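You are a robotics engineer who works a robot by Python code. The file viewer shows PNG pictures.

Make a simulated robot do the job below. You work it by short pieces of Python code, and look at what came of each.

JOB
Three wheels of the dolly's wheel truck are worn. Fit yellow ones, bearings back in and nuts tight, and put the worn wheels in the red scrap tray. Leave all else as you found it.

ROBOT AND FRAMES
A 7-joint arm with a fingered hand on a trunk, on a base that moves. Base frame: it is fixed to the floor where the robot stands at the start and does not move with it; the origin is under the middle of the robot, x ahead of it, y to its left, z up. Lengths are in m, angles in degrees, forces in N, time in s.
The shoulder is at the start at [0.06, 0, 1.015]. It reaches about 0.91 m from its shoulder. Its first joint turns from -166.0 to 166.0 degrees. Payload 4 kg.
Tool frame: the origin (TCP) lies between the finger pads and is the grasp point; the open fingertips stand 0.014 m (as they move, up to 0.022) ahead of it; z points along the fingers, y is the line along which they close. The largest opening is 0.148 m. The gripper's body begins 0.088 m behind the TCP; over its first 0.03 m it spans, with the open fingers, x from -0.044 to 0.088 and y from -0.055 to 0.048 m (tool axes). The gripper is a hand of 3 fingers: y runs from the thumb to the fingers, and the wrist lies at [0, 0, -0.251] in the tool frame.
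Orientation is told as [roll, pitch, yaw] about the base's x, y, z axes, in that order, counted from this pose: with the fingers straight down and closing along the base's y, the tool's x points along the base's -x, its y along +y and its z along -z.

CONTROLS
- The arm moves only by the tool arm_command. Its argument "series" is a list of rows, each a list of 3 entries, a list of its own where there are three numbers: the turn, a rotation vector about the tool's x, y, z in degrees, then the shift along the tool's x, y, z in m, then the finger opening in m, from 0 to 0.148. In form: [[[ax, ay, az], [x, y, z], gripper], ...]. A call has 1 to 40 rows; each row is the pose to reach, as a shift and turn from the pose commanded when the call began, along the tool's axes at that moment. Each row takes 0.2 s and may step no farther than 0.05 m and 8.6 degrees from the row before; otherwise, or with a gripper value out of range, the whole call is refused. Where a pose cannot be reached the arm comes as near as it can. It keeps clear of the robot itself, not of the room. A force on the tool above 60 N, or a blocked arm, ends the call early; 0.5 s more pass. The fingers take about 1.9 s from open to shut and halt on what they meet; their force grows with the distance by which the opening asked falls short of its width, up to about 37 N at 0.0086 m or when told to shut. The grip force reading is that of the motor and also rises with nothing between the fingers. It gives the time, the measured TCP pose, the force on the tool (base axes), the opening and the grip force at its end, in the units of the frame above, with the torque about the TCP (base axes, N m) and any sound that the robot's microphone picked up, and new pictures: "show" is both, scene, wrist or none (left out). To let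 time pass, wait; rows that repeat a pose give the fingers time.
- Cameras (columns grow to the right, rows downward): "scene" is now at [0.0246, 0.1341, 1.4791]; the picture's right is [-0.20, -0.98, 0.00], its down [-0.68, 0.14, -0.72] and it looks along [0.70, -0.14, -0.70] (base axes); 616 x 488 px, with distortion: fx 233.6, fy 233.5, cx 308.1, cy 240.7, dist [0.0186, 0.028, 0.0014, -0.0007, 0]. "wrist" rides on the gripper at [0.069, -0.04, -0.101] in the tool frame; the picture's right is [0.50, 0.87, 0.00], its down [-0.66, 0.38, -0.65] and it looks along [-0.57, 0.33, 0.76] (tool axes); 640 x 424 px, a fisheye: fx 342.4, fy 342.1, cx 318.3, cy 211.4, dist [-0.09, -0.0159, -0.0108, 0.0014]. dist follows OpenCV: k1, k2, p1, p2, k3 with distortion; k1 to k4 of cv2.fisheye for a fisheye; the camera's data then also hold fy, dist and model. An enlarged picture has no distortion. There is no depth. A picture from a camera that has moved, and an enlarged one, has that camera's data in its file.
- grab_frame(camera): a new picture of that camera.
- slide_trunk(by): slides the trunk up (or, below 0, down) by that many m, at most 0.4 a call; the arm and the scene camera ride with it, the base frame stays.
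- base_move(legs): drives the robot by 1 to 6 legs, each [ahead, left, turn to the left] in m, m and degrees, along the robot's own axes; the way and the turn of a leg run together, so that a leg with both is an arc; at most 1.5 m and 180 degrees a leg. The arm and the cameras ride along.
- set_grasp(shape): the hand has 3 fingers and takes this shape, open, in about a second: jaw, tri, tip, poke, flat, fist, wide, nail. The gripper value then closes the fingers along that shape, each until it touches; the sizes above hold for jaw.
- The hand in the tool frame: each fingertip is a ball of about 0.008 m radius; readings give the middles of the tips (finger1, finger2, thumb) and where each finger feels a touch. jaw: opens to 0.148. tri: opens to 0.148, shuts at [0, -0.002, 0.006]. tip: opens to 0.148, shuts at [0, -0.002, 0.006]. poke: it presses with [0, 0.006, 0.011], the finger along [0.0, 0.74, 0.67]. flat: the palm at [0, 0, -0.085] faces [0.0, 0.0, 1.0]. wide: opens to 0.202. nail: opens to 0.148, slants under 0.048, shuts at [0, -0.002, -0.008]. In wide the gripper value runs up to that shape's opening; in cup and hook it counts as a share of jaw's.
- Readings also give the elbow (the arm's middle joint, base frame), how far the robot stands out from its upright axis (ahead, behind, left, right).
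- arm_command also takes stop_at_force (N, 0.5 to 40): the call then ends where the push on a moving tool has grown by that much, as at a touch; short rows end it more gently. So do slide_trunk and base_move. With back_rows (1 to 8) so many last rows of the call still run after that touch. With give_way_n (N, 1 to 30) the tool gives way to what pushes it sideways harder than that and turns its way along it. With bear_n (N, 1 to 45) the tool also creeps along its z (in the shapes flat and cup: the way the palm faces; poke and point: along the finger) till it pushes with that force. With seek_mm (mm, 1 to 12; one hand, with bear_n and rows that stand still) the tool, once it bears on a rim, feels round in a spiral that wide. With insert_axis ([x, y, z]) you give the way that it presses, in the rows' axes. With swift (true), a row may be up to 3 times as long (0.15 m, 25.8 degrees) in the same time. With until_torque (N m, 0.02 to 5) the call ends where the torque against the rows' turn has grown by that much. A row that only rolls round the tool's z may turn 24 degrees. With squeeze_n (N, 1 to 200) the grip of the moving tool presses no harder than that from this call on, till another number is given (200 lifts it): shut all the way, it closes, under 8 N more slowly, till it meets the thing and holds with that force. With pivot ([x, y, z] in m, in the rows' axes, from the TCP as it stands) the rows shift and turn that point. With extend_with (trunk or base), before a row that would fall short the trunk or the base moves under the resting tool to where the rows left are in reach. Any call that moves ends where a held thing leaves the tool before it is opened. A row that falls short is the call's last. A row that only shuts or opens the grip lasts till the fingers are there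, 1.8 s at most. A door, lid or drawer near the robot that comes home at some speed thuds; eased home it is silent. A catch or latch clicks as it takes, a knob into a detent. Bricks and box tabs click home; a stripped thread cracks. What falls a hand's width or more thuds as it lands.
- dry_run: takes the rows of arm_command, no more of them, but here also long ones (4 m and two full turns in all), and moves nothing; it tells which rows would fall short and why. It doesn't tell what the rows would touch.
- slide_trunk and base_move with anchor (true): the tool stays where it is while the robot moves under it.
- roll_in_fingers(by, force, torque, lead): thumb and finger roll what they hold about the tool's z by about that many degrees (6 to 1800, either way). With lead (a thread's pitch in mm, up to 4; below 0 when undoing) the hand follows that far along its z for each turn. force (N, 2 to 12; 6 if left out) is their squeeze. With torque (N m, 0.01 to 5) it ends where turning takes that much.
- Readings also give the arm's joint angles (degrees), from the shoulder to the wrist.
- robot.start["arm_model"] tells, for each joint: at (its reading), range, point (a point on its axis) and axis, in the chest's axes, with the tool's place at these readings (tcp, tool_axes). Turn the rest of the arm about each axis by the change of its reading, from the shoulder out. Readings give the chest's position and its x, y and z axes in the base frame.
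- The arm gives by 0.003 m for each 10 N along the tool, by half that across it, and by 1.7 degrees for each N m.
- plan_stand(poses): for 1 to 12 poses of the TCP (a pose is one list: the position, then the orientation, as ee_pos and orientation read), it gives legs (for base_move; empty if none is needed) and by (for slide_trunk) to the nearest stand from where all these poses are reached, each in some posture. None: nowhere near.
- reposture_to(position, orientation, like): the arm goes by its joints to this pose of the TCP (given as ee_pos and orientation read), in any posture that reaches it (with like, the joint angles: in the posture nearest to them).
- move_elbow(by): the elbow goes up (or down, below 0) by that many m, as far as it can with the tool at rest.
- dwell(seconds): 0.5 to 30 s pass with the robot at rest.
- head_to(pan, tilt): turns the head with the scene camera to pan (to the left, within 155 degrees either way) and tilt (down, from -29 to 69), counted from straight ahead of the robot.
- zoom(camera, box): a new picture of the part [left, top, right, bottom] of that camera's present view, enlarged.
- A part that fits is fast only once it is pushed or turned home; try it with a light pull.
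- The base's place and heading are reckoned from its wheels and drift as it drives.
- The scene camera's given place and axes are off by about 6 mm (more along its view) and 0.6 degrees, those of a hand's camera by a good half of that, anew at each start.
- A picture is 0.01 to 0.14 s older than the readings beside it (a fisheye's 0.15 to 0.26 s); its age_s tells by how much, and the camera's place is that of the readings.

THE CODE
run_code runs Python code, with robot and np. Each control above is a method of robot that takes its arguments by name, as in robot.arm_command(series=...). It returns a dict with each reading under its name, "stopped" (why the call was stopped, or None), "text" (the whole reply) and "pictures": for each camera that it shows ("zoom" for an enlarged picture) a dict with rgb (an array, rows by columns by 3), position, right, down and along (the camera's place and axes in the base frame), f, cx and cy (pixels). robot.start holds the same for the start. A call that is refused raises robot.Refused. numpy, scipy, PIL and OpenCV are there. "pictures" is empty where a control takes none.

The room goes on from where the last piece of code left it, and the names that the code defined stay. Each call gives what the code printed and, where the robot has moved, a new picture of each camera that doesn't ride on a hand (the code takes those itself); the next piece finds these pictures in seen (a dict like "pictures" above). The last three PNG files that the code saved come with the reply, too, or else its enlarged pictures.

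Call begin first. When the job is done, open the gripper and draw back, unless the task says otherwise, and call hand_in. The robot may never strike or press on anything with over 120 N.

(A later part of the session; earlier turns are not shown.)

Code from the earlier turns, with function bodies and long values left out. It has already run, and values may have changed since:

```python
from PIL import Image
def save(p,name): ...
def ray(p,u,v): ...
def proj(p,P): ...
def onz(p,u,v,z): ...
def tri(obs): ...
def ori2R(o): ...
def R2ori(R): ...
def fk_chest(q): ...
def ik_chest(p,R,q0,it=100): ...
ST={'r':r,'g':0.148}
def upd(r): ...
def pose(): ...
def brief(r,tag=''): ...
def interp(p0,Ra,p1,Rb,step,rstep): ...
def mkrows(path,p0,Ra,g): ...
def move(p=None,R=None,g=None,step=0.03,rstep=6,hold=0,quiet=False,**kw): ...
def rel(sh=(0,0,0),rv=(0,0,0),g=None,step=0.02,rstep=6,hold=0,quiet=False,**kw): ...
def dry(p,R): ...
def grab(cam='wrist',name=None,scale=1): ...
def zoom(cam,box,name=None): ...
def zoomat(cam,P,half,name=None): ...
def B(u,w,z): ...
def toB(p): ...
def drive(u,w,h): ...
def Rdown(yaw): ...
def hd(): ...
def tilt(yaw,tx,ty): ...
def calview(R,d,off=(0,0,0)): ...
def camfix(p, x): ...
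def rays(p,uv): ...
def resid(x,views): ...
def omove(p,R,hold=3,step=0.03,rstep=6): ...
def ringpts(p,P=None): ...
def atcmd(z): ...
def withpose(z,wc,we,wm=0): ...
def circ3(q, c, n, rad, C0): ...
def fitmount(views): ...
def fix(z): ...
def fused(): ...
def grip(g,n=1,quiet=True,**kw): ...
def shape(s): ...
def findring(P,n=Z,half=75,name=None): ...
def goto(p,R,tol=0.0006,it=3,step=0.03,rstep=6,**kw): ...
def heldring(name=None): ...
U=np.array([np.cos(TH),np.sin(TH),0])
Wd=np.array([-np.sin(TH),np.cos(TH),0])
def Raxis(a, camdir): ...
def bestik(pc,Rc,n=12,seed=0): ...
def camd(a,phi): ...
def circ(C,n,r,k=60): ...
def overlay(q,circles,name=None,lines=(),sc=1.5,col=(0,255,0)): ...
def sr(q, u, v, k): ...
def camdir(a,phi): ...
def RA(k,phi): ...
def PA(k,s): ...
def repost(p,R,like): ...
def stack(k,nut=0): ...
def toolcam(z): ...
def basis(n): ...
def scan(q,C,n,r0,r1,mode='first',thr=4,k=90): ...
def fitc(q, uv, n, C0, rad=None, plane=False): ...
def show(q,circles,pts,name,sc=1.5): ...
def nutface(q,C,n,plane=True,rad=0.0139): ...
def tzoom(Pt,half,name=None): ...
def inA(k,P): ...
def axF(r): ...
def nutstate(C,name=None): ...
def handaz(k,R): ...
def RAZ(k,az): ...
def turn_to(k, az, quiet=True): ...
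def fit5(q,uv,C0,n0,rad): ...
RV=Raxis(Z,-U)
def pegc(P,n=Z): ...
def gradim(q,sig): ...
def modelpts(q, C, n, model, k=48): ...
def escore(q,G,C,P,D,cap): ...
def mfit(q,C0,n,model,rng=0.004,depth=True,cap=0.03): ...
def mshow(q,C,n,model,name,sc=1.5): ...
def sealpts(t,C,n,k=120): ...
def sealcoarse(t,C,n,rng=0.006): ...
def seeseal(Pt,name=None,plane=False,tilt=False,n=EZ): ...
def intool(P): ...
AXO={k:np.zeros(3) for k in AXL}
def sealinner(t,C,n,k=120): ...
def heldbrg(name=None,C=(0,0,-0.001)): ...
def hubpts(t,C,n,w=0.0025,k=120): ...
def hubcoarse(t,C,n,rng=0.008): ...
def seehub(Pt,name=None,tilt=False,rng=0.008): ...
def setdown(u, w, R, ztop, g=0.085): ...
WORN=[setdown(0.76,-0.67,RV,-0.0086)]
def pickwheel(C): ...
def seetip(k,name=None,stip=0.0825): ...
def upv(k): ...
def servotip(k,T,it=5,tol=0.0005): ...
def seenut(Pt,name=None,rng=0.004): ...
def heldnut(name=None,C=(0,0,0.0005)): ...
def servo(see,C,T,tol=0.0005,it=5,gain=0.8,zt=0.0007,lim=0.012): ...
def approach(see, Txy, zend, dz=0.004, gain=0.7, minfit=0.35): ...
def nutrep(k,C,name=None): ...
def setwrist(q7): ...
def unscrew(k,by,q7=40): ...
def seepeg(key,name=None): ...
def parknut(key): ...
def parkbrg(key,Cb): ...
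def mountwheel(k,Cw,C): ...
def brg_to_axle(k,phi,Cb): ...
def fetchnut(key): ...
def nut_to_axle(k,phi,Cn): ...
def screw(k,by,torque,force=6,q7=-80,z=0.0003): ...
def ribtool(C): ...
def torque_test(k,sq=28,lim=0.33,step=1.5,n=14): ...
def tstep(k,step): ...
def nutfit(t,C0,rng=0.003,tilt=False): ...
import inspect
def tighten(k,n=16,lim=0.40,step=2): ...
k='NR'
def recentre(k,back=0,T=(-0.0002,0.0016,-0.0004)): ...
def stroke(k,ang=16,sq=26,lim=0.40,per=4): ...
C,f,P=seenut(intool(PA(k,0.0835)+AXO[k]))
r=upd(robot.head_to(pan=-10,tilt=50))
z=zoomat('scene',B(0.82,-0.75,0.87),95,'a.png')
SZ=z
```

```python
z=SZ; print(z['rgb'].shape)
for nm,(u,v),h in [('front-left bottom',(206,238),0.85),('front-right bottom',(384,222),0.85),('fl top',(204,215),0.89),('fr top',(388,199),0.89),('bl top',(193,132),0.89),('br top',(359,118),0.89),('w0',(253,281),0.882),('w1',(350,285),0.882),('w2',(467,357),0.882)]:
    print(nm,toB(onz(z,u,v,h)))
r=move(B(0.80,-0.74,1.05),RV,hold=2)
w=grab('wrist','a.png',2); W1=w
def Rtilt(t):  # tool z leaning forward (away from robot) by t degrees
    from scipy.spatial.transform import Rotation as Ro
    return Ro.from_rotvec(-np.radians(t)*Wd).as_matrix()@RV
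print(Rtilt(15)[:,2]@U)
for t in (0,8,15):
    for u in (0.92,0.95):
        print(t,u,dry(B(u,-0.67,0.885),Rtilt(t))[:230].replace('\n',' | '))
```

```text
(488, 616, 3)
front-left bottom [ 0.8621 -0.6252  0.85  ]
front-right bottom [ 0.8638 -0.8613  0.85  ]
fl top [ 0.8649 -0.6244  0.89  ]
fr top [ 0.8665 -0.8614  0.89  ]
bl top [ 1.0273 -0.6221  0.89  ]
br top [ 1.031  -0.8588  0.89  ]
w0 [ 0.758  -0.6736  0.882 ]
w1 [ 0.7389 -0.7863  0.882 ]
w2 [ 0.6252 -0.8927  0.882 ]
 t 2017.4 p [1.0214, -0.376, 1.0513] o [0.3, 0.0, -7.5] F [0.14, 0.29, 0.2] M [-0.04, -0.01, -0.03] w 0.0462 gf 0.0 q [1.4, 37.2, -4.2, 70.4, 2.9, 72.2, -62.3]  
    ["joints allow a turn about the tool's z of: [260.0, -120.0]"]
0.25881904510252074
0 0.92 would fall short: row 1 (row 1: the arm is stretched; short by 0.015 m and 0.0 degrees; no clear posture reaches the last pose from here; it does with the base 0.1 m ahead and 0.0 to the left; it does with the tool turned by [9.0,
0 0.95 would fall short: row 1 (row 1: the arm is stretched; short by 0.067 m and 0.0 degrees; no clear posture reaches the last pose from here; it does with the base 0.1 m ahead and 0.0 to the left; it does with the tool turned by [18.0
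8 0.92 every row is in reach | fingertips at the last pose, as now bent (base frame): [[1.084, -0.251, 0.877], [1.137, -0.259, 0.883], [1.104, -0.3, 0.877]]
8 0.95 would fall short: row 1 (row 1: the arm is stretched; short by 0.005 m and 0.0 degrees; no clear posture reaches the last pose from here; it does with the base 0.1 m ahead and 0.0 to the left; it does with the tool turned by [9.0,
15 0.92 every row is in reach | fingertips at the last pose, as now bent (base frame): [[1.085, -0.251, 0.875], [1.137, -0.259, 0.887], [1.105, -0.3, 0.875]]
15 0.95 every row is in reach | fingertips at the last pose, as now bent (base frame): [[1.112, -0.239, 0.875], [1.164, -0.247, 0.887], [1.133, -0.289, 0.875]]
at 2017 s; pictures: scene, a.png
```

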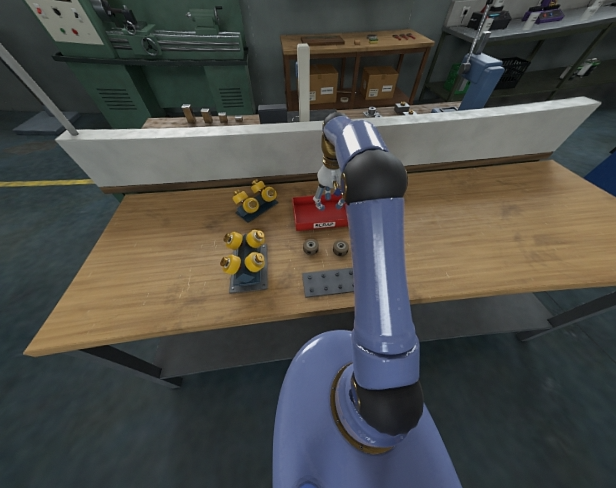

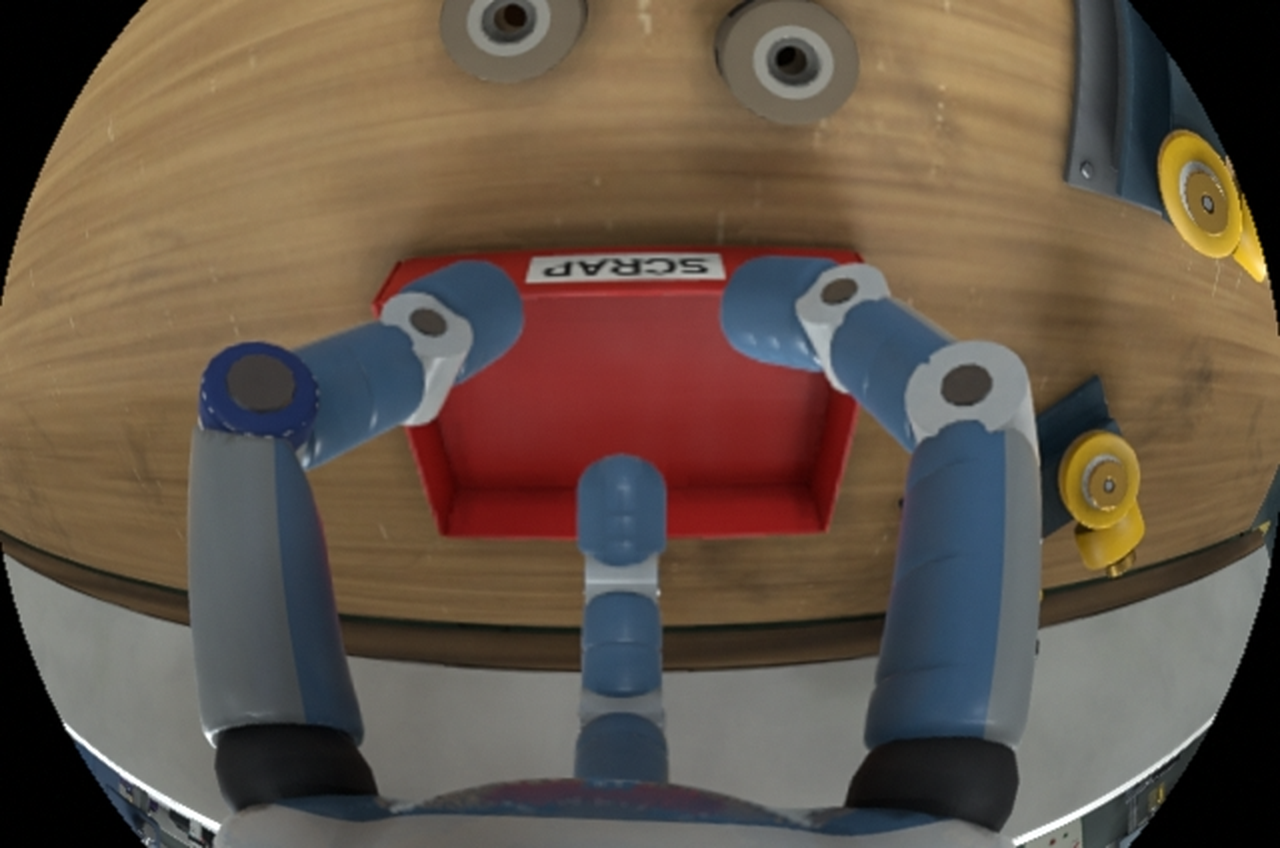

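```python
wf=fix(W1)
for nm,(u,v),h in [('near-right bottom',(401/2,261/2),0.85),('near-right top',(374/2,304/2),0.89),('far-right top',(441/2,535/2),0.89),('far-left top',(829/2,530/2),0.89),('near-left bottom',(862/2,254/2),0.85),('near top mid',(620/2,294/2),0.89),('near bottom mid',(620/2,248/2),0.85),('far floor mid',(540/2,486/2),0.853),('w0',(792/2,63/2),0.882),('w1',(509/2,20/2),0.882)]:
    print(nm,toB(onz(wf,u,v,h)))
shape('tri'); grip(0.085,2)
r=move(B(0.758,-0.673,0.95),RV,hold=2)
C,f,P=seehub(intool(B(0.758,-0.673,0.882)),'a.png',rng=0.012); print(C*1000,f,toB(P))
```

```text
near-right bottom [ 0.8681 -0.8569  0.85  ]
near-right top [ 0.8702 -0.8592  0.89  ]
far-right top [ 1.0373 -0.857   0.89  ]
far-left top [ 1.033  -0.6152  0.89  ]
near-left bottom [ 0.8647 -0.6184  0.85  ]
near top mid [ 0.8694 -0.742   0.89  ]
near bottom mid [ 0.8658 -0.7427  0.85  ]
far floor mid [ 1.0298 -0.7962  0.853 ]
w0 [ 0.7606 -0.6721  0.882 ]
w1 [ 0.7421 -0.785   0.882 ]
 t 2021.7 p [0.9589, -0.3317, 0.9498] o [0.1, -0.1, -7.7] F [0.27, 0.21, -0.01] M [0.0, -0.03, -0.03] w 0.0849 gf 0.0 q [-5.4, 37.4, -2.9, 89.3, 2.3, 53.2, -54.9]  
    ["joints allow a turn about the tool's z of: [260.0, -160.0]"]
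[ 1.4279  2.5692 68.6953] 1.0 [ 0.7594 -0.67    0.8808]
at 2022 s; pictures: scene, a.png
```

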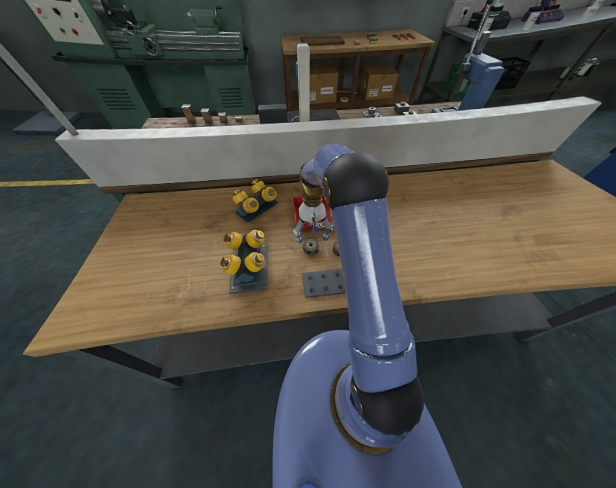

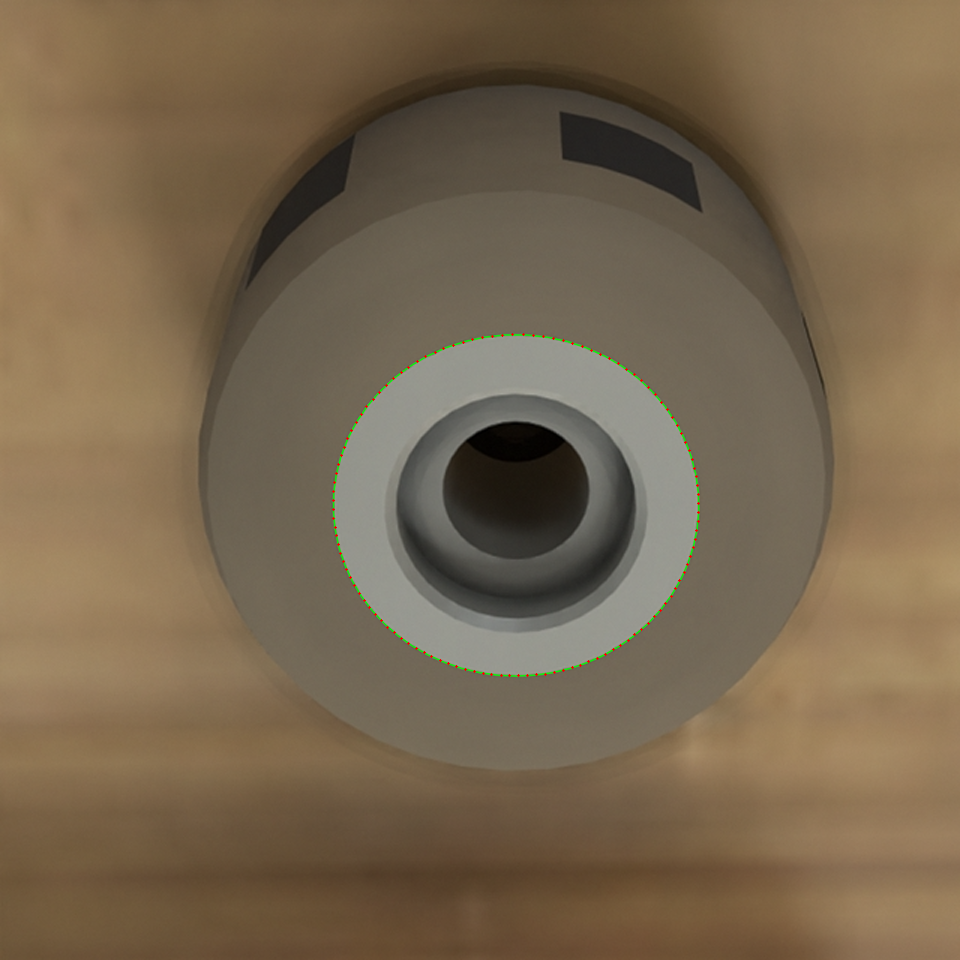

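```python
r=rel((C[0],C[1]-0.0013,0.02),hold=2,quiet=True); C=np.array([0,0.0013,C[2]-0.02])
C=pickwheel(C); print(C*1000); HC=C.copy()
r=move(B(0.76,-0.70,0.97),RV,hold=2)
w=grab('wrist','a.png',1.8)
z=zoomat('scene',B(0.76,-0.70,1.0),60,'b.png')
print(r['fingertips'])
```

```text
see [ 0.0708  2.0044 47.5257] 1.0
   see [-0.8447  3.2799 21.5442] 1.0
   see [-0.91    3.276  21.6872] 1.0
   see [-1.1107  1.6811 -8.5118] 1.0
   see [ 0.9848  0.6098 -9.7755] 1.0
 t 2029.1 p [0.9586, -0.3302, 0.8708] o [0.2, -0.1, -7.6] F [0.1, 0.1, 0.26] M [0.04, -0.03, -0.01] w 0.0533 gf 13.9 q [-5.1, 45.4, -2.2, 90.8, 2.3, 43.7, -54.7]  
    ['touch: [[0.0253, 0.015, 0.0055], [-0.0259, 0.0138, 0.0065], [0.0004, -0.0286, 0.0055]]', "joints allow a turn about the tool's z of: [270.0, -160.0]"]
   tips [[0.0308, 0.0174, 0.0059], [-0.0308, 0.0168, 0.0066], [-0.0006, -0.0335, 0.0058]]
   hub [  0.8963   0.6021 -10.3334] tilt [-0.1508  0.327 ] 1.0 120
[  0.8963   0.6021 -10.3334]
 t 2031.6 p [0.9697, -0.3579, 0.9704] o [-0.4, 0.0, -7.6] F [-0.01, -0.23, -0.6] M [0.04, -0.02, 0.0] w 0.0535 gf 14.3 q [-3.4, 35.7, -4.3, 88.4, 2.7, 56.3, -58.2]  
    ['touch: [[0.0258, 0.0147, 0.0063], [-0.0253, 0.0137, 0.0056], [0.0007, -0.0295, 0.0067]]', "joints allow a turn about the tool's z of: [270.0, -150.0]"]
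[[0.0308, 0.0174, 0.0059], [-0.0308, 0.0168, 0.0066], [0.0002, -0.0349, 0.0067]]
at 2032 s; pictures: scene, a.png, b.png
```

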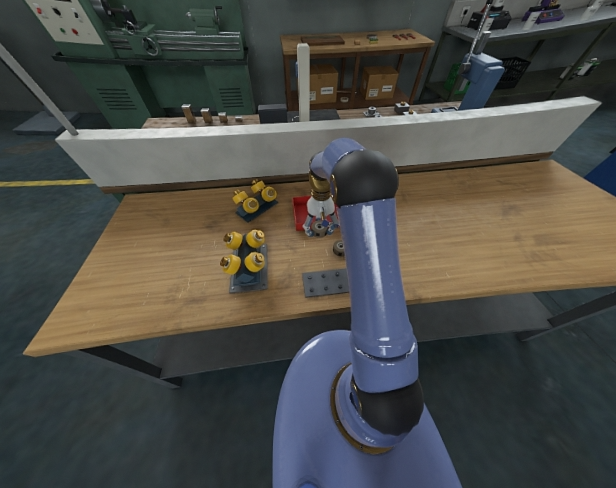

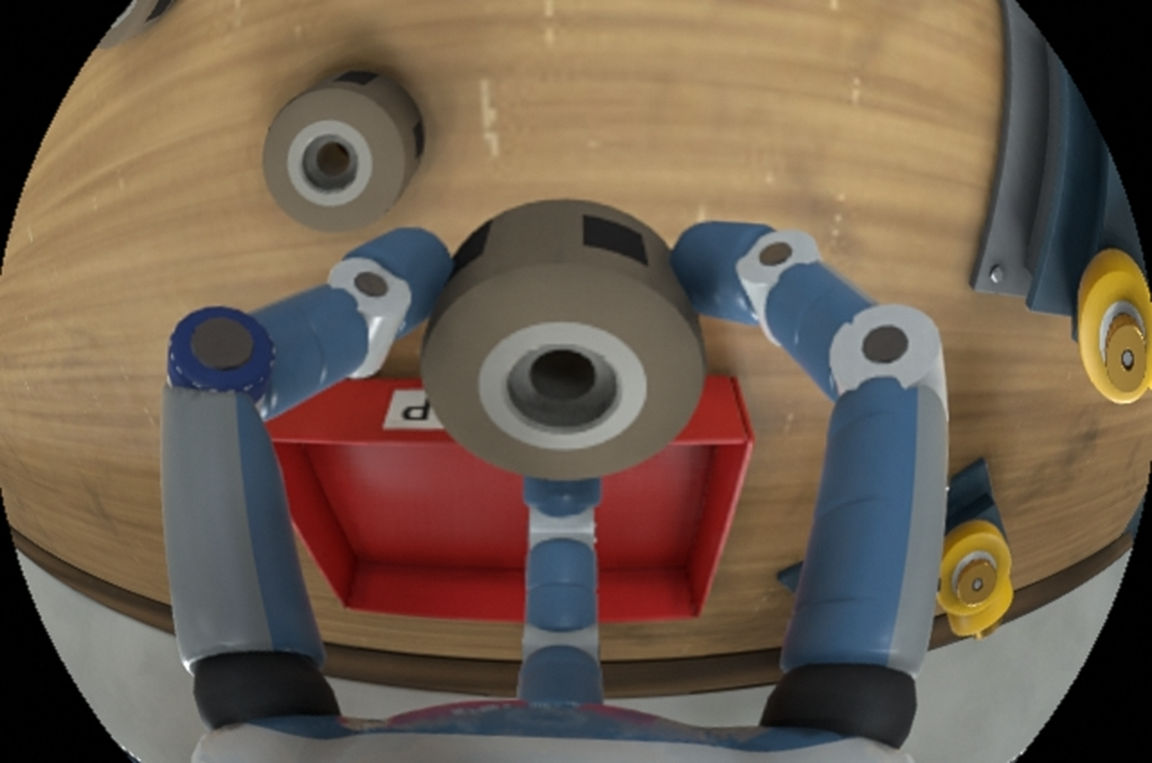

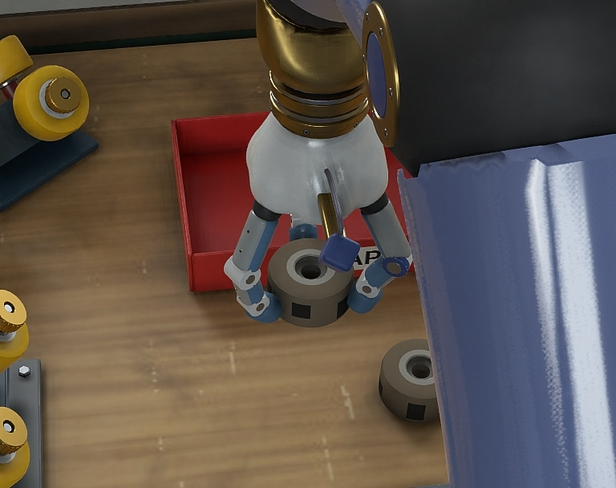

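```python
from scipy.spatial.transform import Rotation as Ro
def Rty(t,yaw): return Ro.from_rotvec(-np.radians(t)*Wd).as_matrix()@Ro.from_rotvec([0,0,np.radians(yaw)]).as_matrix()@RV
def intray(u,w,t,yaw,HC):
    R=Rty(t,yaw); zb=HC[2]+0.032
    # tool position at which the wheel's low edge meets the tray floor
    cb=R@np.array([HC[0],HC[1],zb]); low=0.026*np.sin(np.radians(t))
    pt=B(u,w,0.853+low)-cb
    d=dry(pt-np.array([0,0,0.004]),R); print(d[:200]); assert d.startswith('every')
    r=move(pt+np.array([0,0,0.085]),R,hold=2); assert not r['stopped'] and np.linalg.norm(np.array(r['ee_pos'])-pt-[0,0,0.085])<0.004
    grab('wrist','a.png',1.6)
    r=move(pt+np.array([0,0,0.008]),R,step=0.005,stop_at_force=4); assert not r['stopped']
    r=move(pt+np.array([0,0,-0.006]),R,step=0.0015,stop_at_force=2.5); print('height error',(r['ee_pos'][2]-pt[2])*1000)
    grab('wrist','b.png',1.6)
    return r,pt,R
r,pt,R=intray(0.946,-0.670,11,30,HC)
```

```text
every row is in reach
fingertips at the last pose, as now bent (base frame): [[1.094, -0.255, 0.864], [1.15, -0.233, 0.875], [1.143, -0.293, 0.87]]
 t 2033.8 p [1.1293, -0.2607, 0.9655] o [0.0, -11.1, 22.5] F [0.21, -0.02, -0.56] M [-0.01, 0.01, -0.01] w 0.0545 gf 14.1 q [-1.4, 67.9, 2.6, 28.5, -3.6, 72.5, -83.8]  
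    ['touch: [[0.0269, 0.0154, 0.0061], [-0.0252, 0.0139, 0.0061], [-0.0006, -0.0301, 0.005]]', "joints allow a turn about the tool's z of: [260.0, -90.0]"]
 t 2037.4 p [1.1275, -0.2608, 0.8873] o [0.1, -11.1, 22.4] F [1.2, 0.2, -0.9] M [0.01, 0.03, 0.04] w 0.0546 gf 13.8 q [-1.3, 70.9, 2.7, 36.3, -3.9, 61.7, -83.2]  
    ['touch: [[0.0275, 0.0147, 0.0056], [-0.0254, 0.0139, 0.0059], [-0.0006, -0.0301, 0.0047]]', "joints allow a turn about the tool's z of: [270.0, -90.0]"]
 t 2039.5 p [1.1259, -0.2588, 0.8792] o [0.1, -11.1, 22.4] F [0.3, 0.8, 0.2] M [0.0, 0.01, 0.03] w 0.0552 gf 13.9 q [-1.4, 71.2, 2.7, 37.3, -4.0, 60.5, -82.9] STOP stopped in row 8: the force on the tool changed by as much as was asked; the commanded pose now lies on the row's line, as far along as the tool got
    ['touch: [[0.0259, 0.0135, 0.0047], [-0.0265, 0.0129, 0.0063], [0.0, -0.0291, 0.005]]', "joints allow a turn about the tool's z of: [270.0, -100.0]", "stopped in row 8: the force on the tool changed by as much as was asked; the commanded pose now lies on the row's line, as far along as the tool got"]
height error -0.20058665822764166
at 2040 s; pictures: scene, a.png, b.png
```

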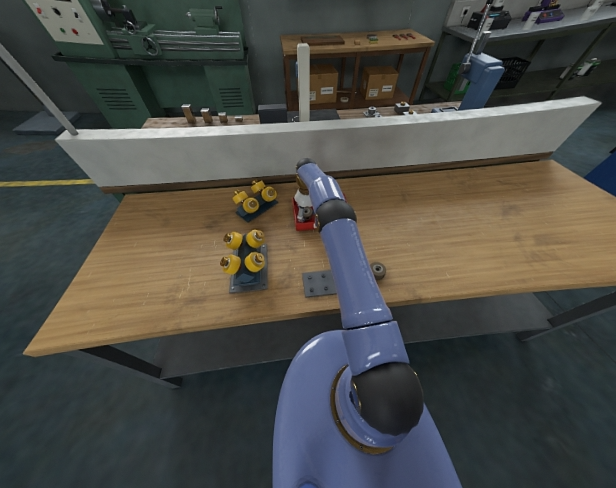

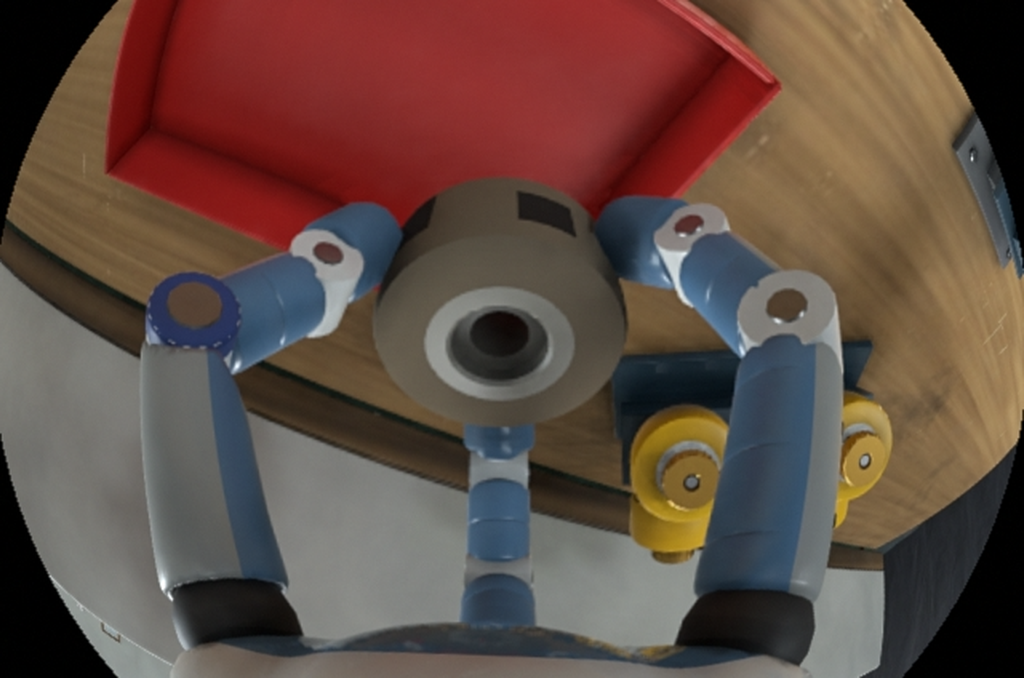

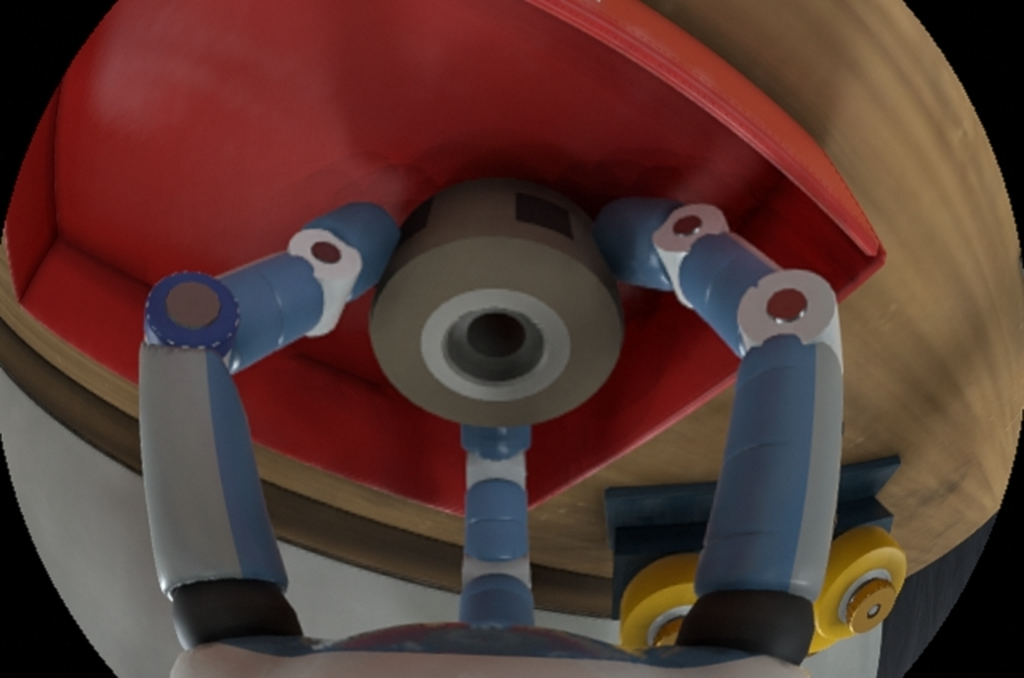

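```python
def letgo(R):
    grip(0.060,3); r=grip(0.068,3,quiet=False)
    p=np.array(r['ee_pos'])
    r=move(p+np.array([0,0,0.04]),R,step=0.005,stop_at_force=4); assert not r['stopped']
    r=move(p+np.array([0,0,0.09])-0.02*U,R,hold=2,quiet=True)
    grab('wrist','b.png',1.6)
letgo(R)
r=move(B(0.741,-0.784,0.96),RV,g=0.085,hold=2)
C,f,P=seehub(intool(B(0.741,-0.784,0.882)),'a.png',rng=0.012); print(C*1000,f,toB(P))
```

```text
t 2041.8 p [1.126, -0.2588, 0.8796] o [0.1, -11.2, 22.4] F [0.01, -0.06, -0.15] M [0.02, 0.0, -0.03] w 0.068 gf 0.1 q [-1.4, 71.1, 2.7, 37.3, -4.0, 60.5, -82.9]  
    ["joints allow a turn about the tool's z of: [270.0, -100.0]"]
   tips [[0.037, 0.0216, 0.0053], [-0.0374, 0.0204, 0.0064], [0.0004, -0.0417, 0.0058]]
 t 2043.8 p [1.1286, -0.2585, 0.9187] o [0.0, -10.6, 22.4] F [0.4, 0.0, 0.2] M [0.01, 0.0, -0.01] w 0.0678 gf 0.0 q [-1.4, 70.0, 2.9, 32.6, -4.0, 66.8, -83.2]  
    ["joints allow a turn about the tool's z of: [270.0, -90.0]"]
 t 2047.0 p [0.9831, -0.4407, 0.9613] o [0.0, 0.1, -7.7] F [-0.12, 0.15, -0.05] M [-0.03, -0.01, 0.01] w 0.0839 gf 0.1 q [7.3, 33.5, -2.5, 93.8, 1.8, 52.7, -67.1]  
    ["joints allow a turn about the tool's z of: [280.0, -150.0]"]
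[-1.2951 -0.5089 79.6527] 1.0 [ 0.7407 -0.784   0.8815]
at 2047 s; pictures: scene, b.png, a.png
```

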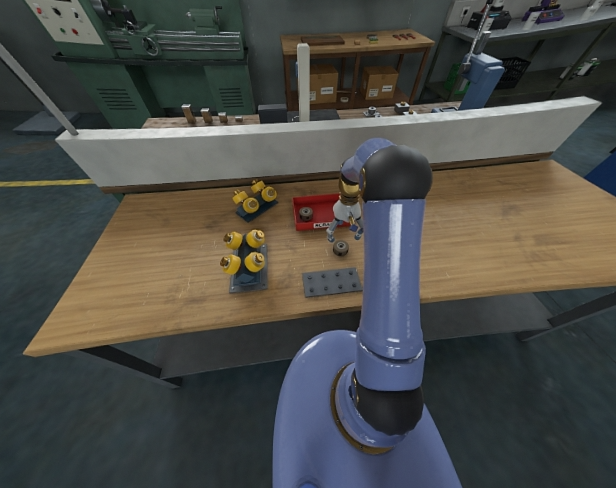

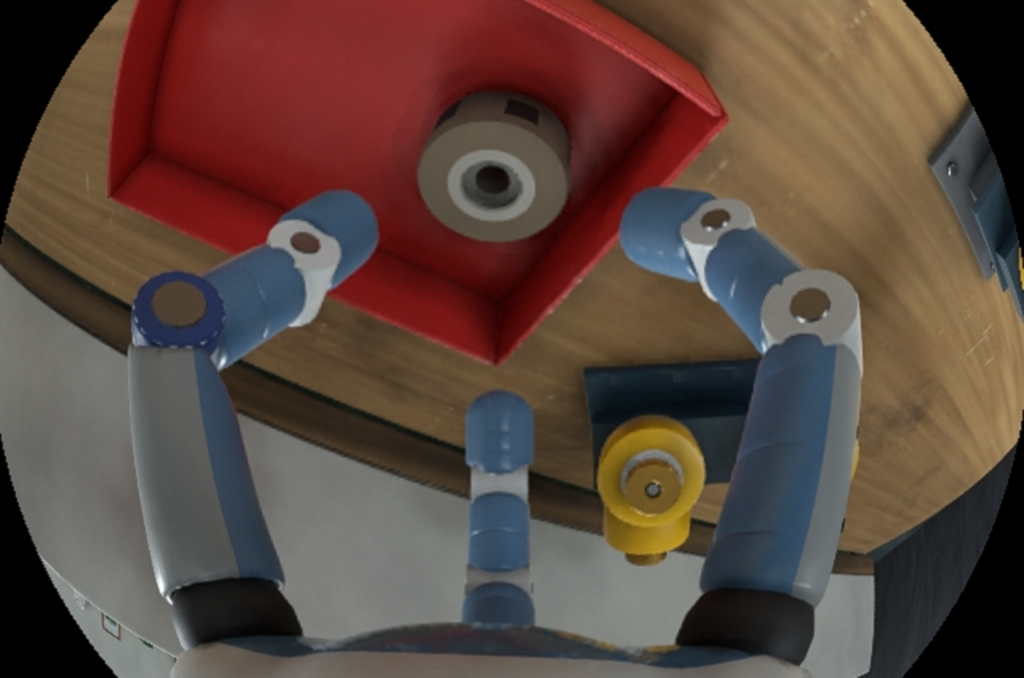

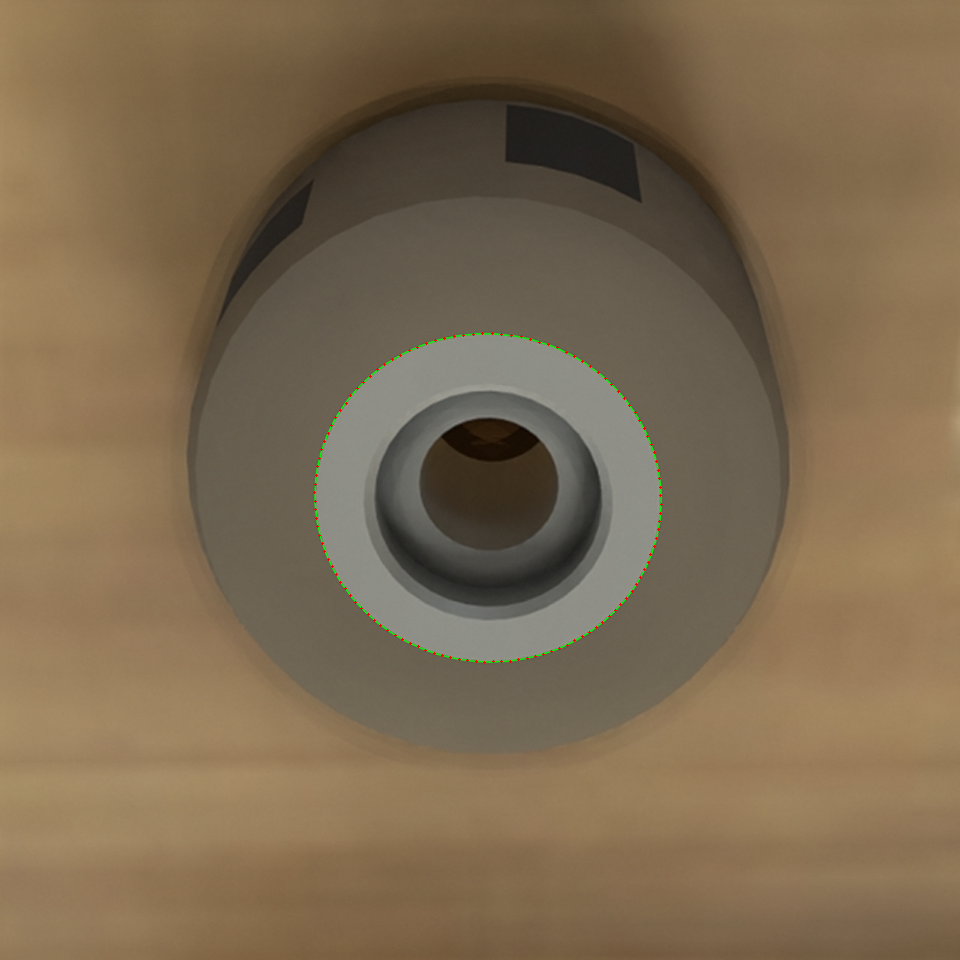

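```python
r=rel((C[0],C[1]-0.0013,0.03),hold=2,quiet=True); C=np.array([0,0.0013,C[2]-0.03])
C=pickwheel(C); print(C*1000); HC=C.copy()
r=move(B(0.76,-0.79,0.97),RV)
r,pt,R=intray(0.946,-0.808,11,-30,HC)
assert r['stopped'] and abs(r['ee_pos'][2]-pt[2])<0.004
letgo(R)
r=move(B(0.626,-0.893,0.96),RV,g=0.085,hold=2)
C,f,P=seehub(intool(B(0.626,-0.893,0.882)),'c.png',rng=0.012); print(C*1000,f,toB(P))
```

```text
see [-0.1701  1.1188 49.1488] 1.0
   see [ 0.0882  2.9949 20.3123] 1.0
   see [ 0.0646  2.9853 20.3622] 1.0
   see [ 0.0071  0.1878 -9.1602] 1.0
   see [ 0.1425  0.8831 -8.1492] 1.0
 t 2054.1 p [0.985, -0.4437, 0.8708] o [0.0, 0.0, -7.6] F [-0.08, -0.06, 0.14] M [0.0, 0.01, 0.02] w 0.0544 gf 13.9 q [8.1, 42.6, -1.8, 95.9, 1.9, 41.5, -67.4]  
    ['touch: [[0.0271, 0.0148, 0.0038], [-0.0264, 0.0149, 0.0062], [-0.0005, -0.0267, 0.0062]]', "joints allow a turn about the tool's z of: [280.0, -150.0]"]
   tips [[0.0308, 0.0184, 0.005], [-0.0308, 0.0183, 0.0061], [0.0001, -0.0327, 0.0058]]
   hub [ 0.1399  1.7609 -8.4424] tilt [-0.0325 -0.1678] 1.0 120
[ 0.1399  1.7609 -8.4424]
 t 2056.2 p [1.005, -0.4413, 0.9682] o [0.0, 0.2, -7.7] F [0.2, 0.5, -0.4] M [0.01, 0.03, 0.0] w 0.0544 gf 14.0 q [7.3, 36.2, -3.5, 87.6, 2.5, 56.4, -68.2]  
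    ['touch: [[0.0257, 0.015, 0.005], [-0.0268, 0.0146, 0.0052], [0.0, -0.0283, 0.0064]]', "joints allow a turn about the tool's z of: [280.0, -140.0]"]
every row is in reach
fingertips at the last pose, as now bent (base frame): [[1.164, -0.353, 0.873], [1.213, -0.39, 0.878], [1.158, -0.412, 0.867]]
 t 2058.4 p [1.1784, -0.3865, 0.9643] o [9.6, -5.8, -37.9] F [0.3, -0.03, -0.89] M [0.02, 0.01, 0.0] w 0.0542 gf 14.3 q [7.6, 66.7, -8.0, 31.3, 8.8, 71.1, -39.0]  
    ['touch: [[0.0277, 0.0136, 0.0053], [-0.0265, 0.0149, 0.0054], [0.0004, -0.0291, 0.0064]]', "joints allow a turn about the tool's z of: [220.0, -140.0]"]
 t 2062.3 p [1.1768, -0.3898, 0.8925] o [9.5, -5.2, -37.8] F [-0.3, -0.6, -1.3] M [0.0, 0.01, 0.01] w 0.0542 gf 14.0 q [8.0, 70.5, -7.0, 36.6, 9.1, 62.6, -40.0]  
    ['touch: [[0.027, 0.0153, 0.0042], [-0.0254, 0.0153, 0.0047], [0.0, -0.029, 0.0065]]', "joints allow a turn about the tool's z of: [220.0, -140.0]"]
 t 2064.7 p [1.178, -0.3888, 0.8817] o [9.5, -5.7, -38.1] F [0.2, 0.5, -0.1] M [0.01, 0.02, 0.01] w 0.0542 gf 13.6 q [7.7, 70.7, -7.1, 38.1, 8.9, 60.6, -39.6] STOP stopped in row 10: the force on the tool changed by as much as was asked; the commanded pose now lies on the row's line, as far along as the tool got
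    ['touch: [[0.0272, 0.0148, 0.0054], [-0.0263, 0.0146, 0.0054], [0.0002, -0.0286, 0.0057]]', "joints allow a turn about the tool's z of: [220.0, -140.0]", "stopped in row 10: the force on the tool changed by as much as was asked; the commanded pose now lies on the row's line, as far along as the tool got"]
height error 0.8918025532822504
 t 2067.0 p [1.178, -0.3887, 0.8819] o [9.6, -5.7, -38.1] F [0.08, -0.21, -0.33] M [0.0, -0.03, -0.04] w 0.0678 gf 0.1 q [7.7, 70.6, -7.1, 38.2, 8.9, 60.5, -39.7]  
    ["joints allow a turn about the tool's z of: [220.0, -140.0]"]
   tips [[0.0377, 0.0219, 0.0065], [-0.0361, 0.0211, 0.0053], [-0.0004, -0.0415, 0.0057]]
 t 2069.1 p [1.1766, -0.3876, 0.9198] o [9.6, -5.7, -38.1] F [-0.8, -0.2, -1.0] M [0.0, -0.01, 0.0] w 0.0678 gf 0.1 q [7.7, 68.1, -7.2, 36.4, 8.6, 64.8, -39.3]  
    ["joints allow a turn about the tool's z of: [220.0, -140.0]"]
 t 2073.0 p [0.921, -0.5873, 0.9614] o [0.2, -0.1, -7.4] F [-0.4, -0.3, -0.22] M [0.02, -0.02, -0.02] w 0.0845 gf 0.1 q [25.1, 21.9, -1.6, 113.6, 1.2, 44.4, -84.3]  
    ["joints allow a turn about the tool's z of: [310.0, -140.0]"]
[ 3.3259 -0.0862 79.9615] 1.0 [ 0.6248 -0.8933  0.8814]
at 2073 s; pictures: scene, a.png, b.png, c.png
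```

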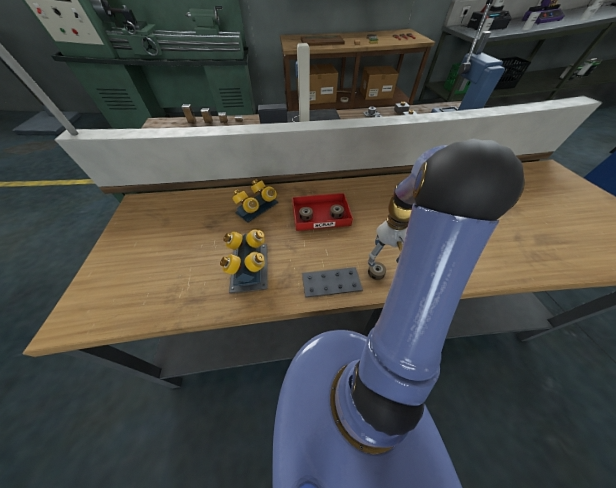

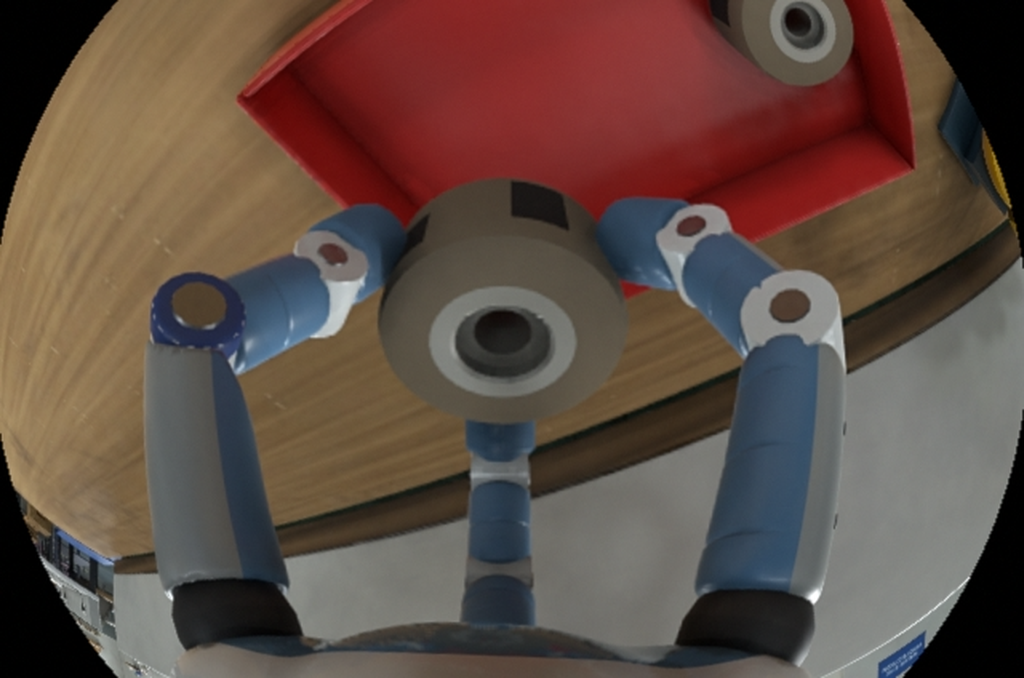

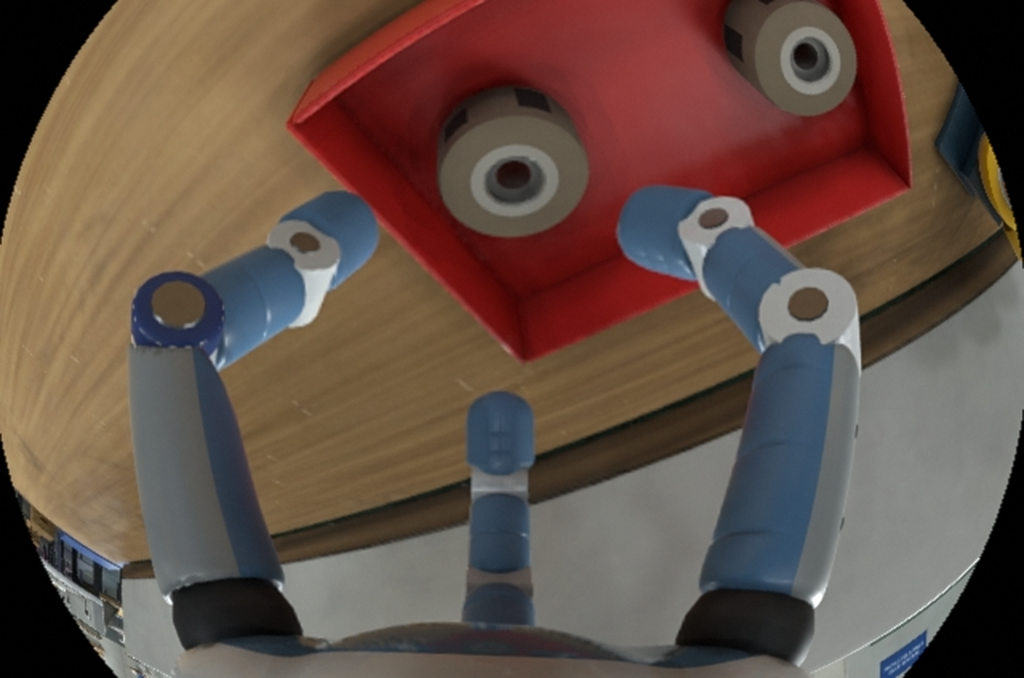

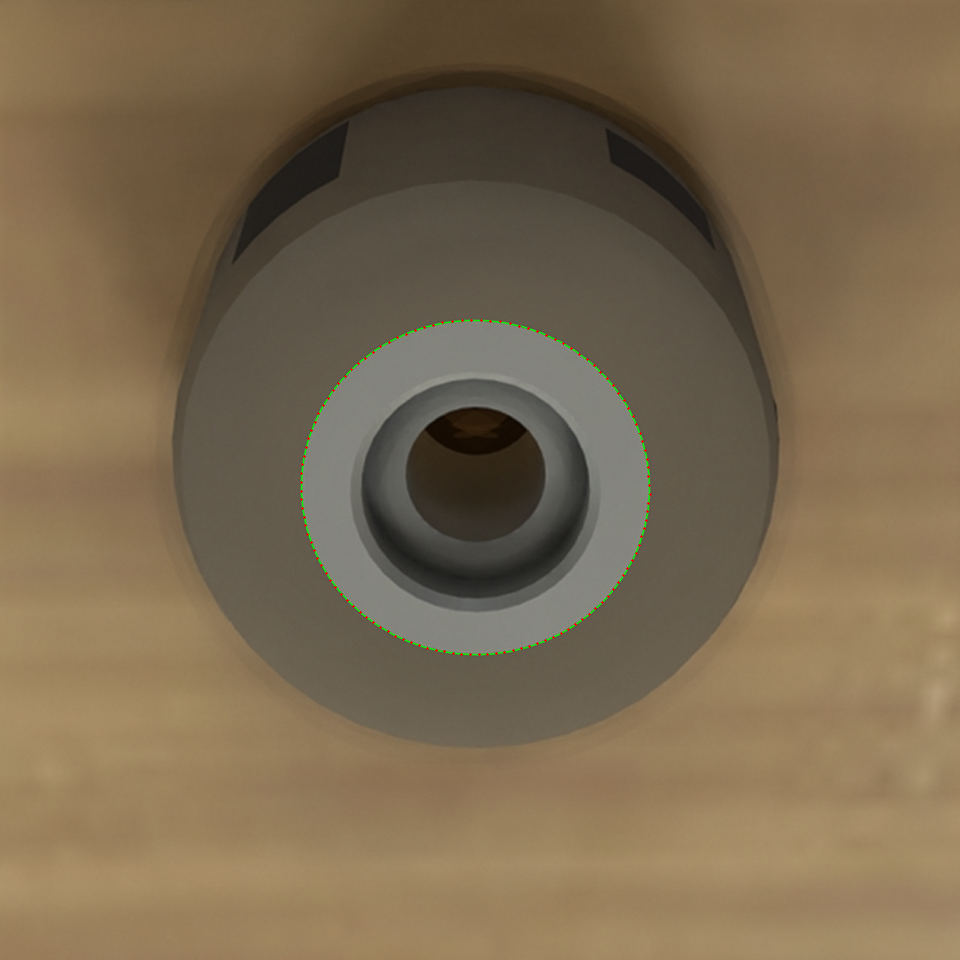

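```python
grip(0.078,2)
r=rel((C[0],C[1]-0.0013,0.03),hold=2,quiet=True); C=np.array([0,0.0013,C[2]-0.03])
C=pickwheel(C); print(C*1000); HC=C.copy()
r=move(B(0.66,-0.87,0.97),RV)
r=move(B(0.80,-0.74,0.98),RV,hold=2)
for P0 in [B(0.946,-0.670,0.885),B(0.946,-0.808,0.885)]:
    z=zoomat('scene',P0,40)
w=grab('wrist','c.png',1.6)
r,pt,R=intray(0.924,-0.739,7,0,HC)
```

```text
see [ 0.4726  2.4255 48.3507] 1.0
   see [-2.0837  0.8327 19.6851] 1.0
   see [-2.0635  0.8224 19.6415] 1.0
   see [-0.4051  0.2962 -7.815 ] 1.0
   see [ 0.0266  1.2287 -8.707 ] 1.0
 t 2080.7 p [0.9176, -0.5878, 0.8704] o [0.2, 0.0, -7.5] F [-0.01, -0.07, -0.12] M [0.0, -0.01, 0.02] w 0.0541 gf 13.6 q [25.8, 32.7, -1.0, 116.6, 1.4, 30.6, -84.5]  
    ['touch: [[0.026, 0.0164, 0.0051], [-0.0263, 0.0165, 0.006], [-0.0003, -0.0282, 0.0046]]', "joints allow a turn about the tool's z of: [310.0, -140.0]"]
   tips [[0.0317, 0.018, 0.0047], [-0.0306, 0.0181, 0.0063], [-0.0007, -0.0337, 0.0046]]
   hub [ 0.1661  1.7253 -9.5954] tilt [-0.2076 -0.5378] 1.0 120
[ 0.1661  1.7253 -9.5954]
 t 2083.2 p [0.9424, -0.5505, 0.9712] o [0.1, -0.1, -7.5] F [0.5, 0.5, -0.4] M [-0.01, 0.01, 0.0] w 0.0541 gf 14.1 q [19.6, 23.8, -2.3, 108.0, 1.4, 48.1, -79.3]  
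    ['touch: [[0.0265, 0.0161, 0.0052], [-0.0259, 0.0159, 0.0058], [-0.0002, -0.0282, 0.0051]]', "joints allow a turn about the tool's z of: [300.0, -140.0]"]
 t 2085.2 p [1.0195, -0.3811, 0.9791] o [0.0, 0.1, -7.6] F [0.7, 0.33, -0.65] M [0.02, 0.01, 0.01] w 0.0536 gf 13.8 q [4.3, 40.8, 0.3, 77.0, -0.2, 62.3, -60.7]  
    ['touch: [[0.0261, 0.0157, 0.0052], [-0.0258, 0.0157, 0.0064], [-0.0005, -0.0275, 0.0064]]', "joints allow a turn about the tool's z of: [260.0, -140.0]"]
every row is in reach
fingertips at the last pose, as now bent (base frame): [[1.107, -0.309, 0.867], [1.168, -0.317, 0.873], [1.131, -0.364, 0.866]]
 t 2086.8 p [1.1356, -0.3339, 0.9616] o [3.6, -6.0, -7.6] F [0.34, 0.43, -0.63] M [0.0, -0.02, -0.01] w 0.0537 gf 14.1 q [4.4, 64.8, 0.7, 34.8, -0.6, 73.5, -60.7]  
    ['touch: [[0.0253, 0.0154, 0.0051], [-0.0259, 0.0171, 0.0057], [-0.0004, -0.0272, 0.0062]]', "joints allow a turn about the tool's z of: [240.0, -120.0]"]
 t 2090.4 p [1.1319, -0.3312, 0.8881] o [3.6, -6.0, -7.6] F [-0.2, 0.2, -0.4] M [-0.05, -0.01, 0.02] w 0.0537 gf 14.3 q [4.1, 67.6, 0.9, 42.3, -0.8, 63.1, -60.2]  
    ['touch: [[0.0263, 0.0164, 0.0052], [-0.0269, 0.0176, 0.007], [-0.0007, -0.0267, 0.0059]]', "joints allow a turn about the tool's z of: [250.0, -120.0]"]
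 t 2092.8 p [1.1328, -0.3326, 0.8788] o [3.6, -6.0, -7.6] F [-1.1, 0.1, 0.3] M [0.02, 0.02, 0.0] w 0.0537 gf 13.7 q [4.2, 68.7, 0.9, 41.9, -0.8, 62.5, -60.3] STOP stopped in row 9: the force on the tool changed by as much as was asked; the commanded pose now lies on the row's line, as far along as the tool got
    ['touch: [[0.0246, 0.0171, 0.0048], [-0.0262, 0.0174, 0.006], [0.0001, -0.0261, 0.0049]]', "joints allow a turn about the tool's z of: [250.0, -120.0]", "stopped in row 9: the force on the tool changed by as much as was asked; the commanded pose now lies on the row's line, as far along as the tool got"]
height error 0.48141203716833836
at 2093 s; pictures: scene, c.png, a.png, b.png
```

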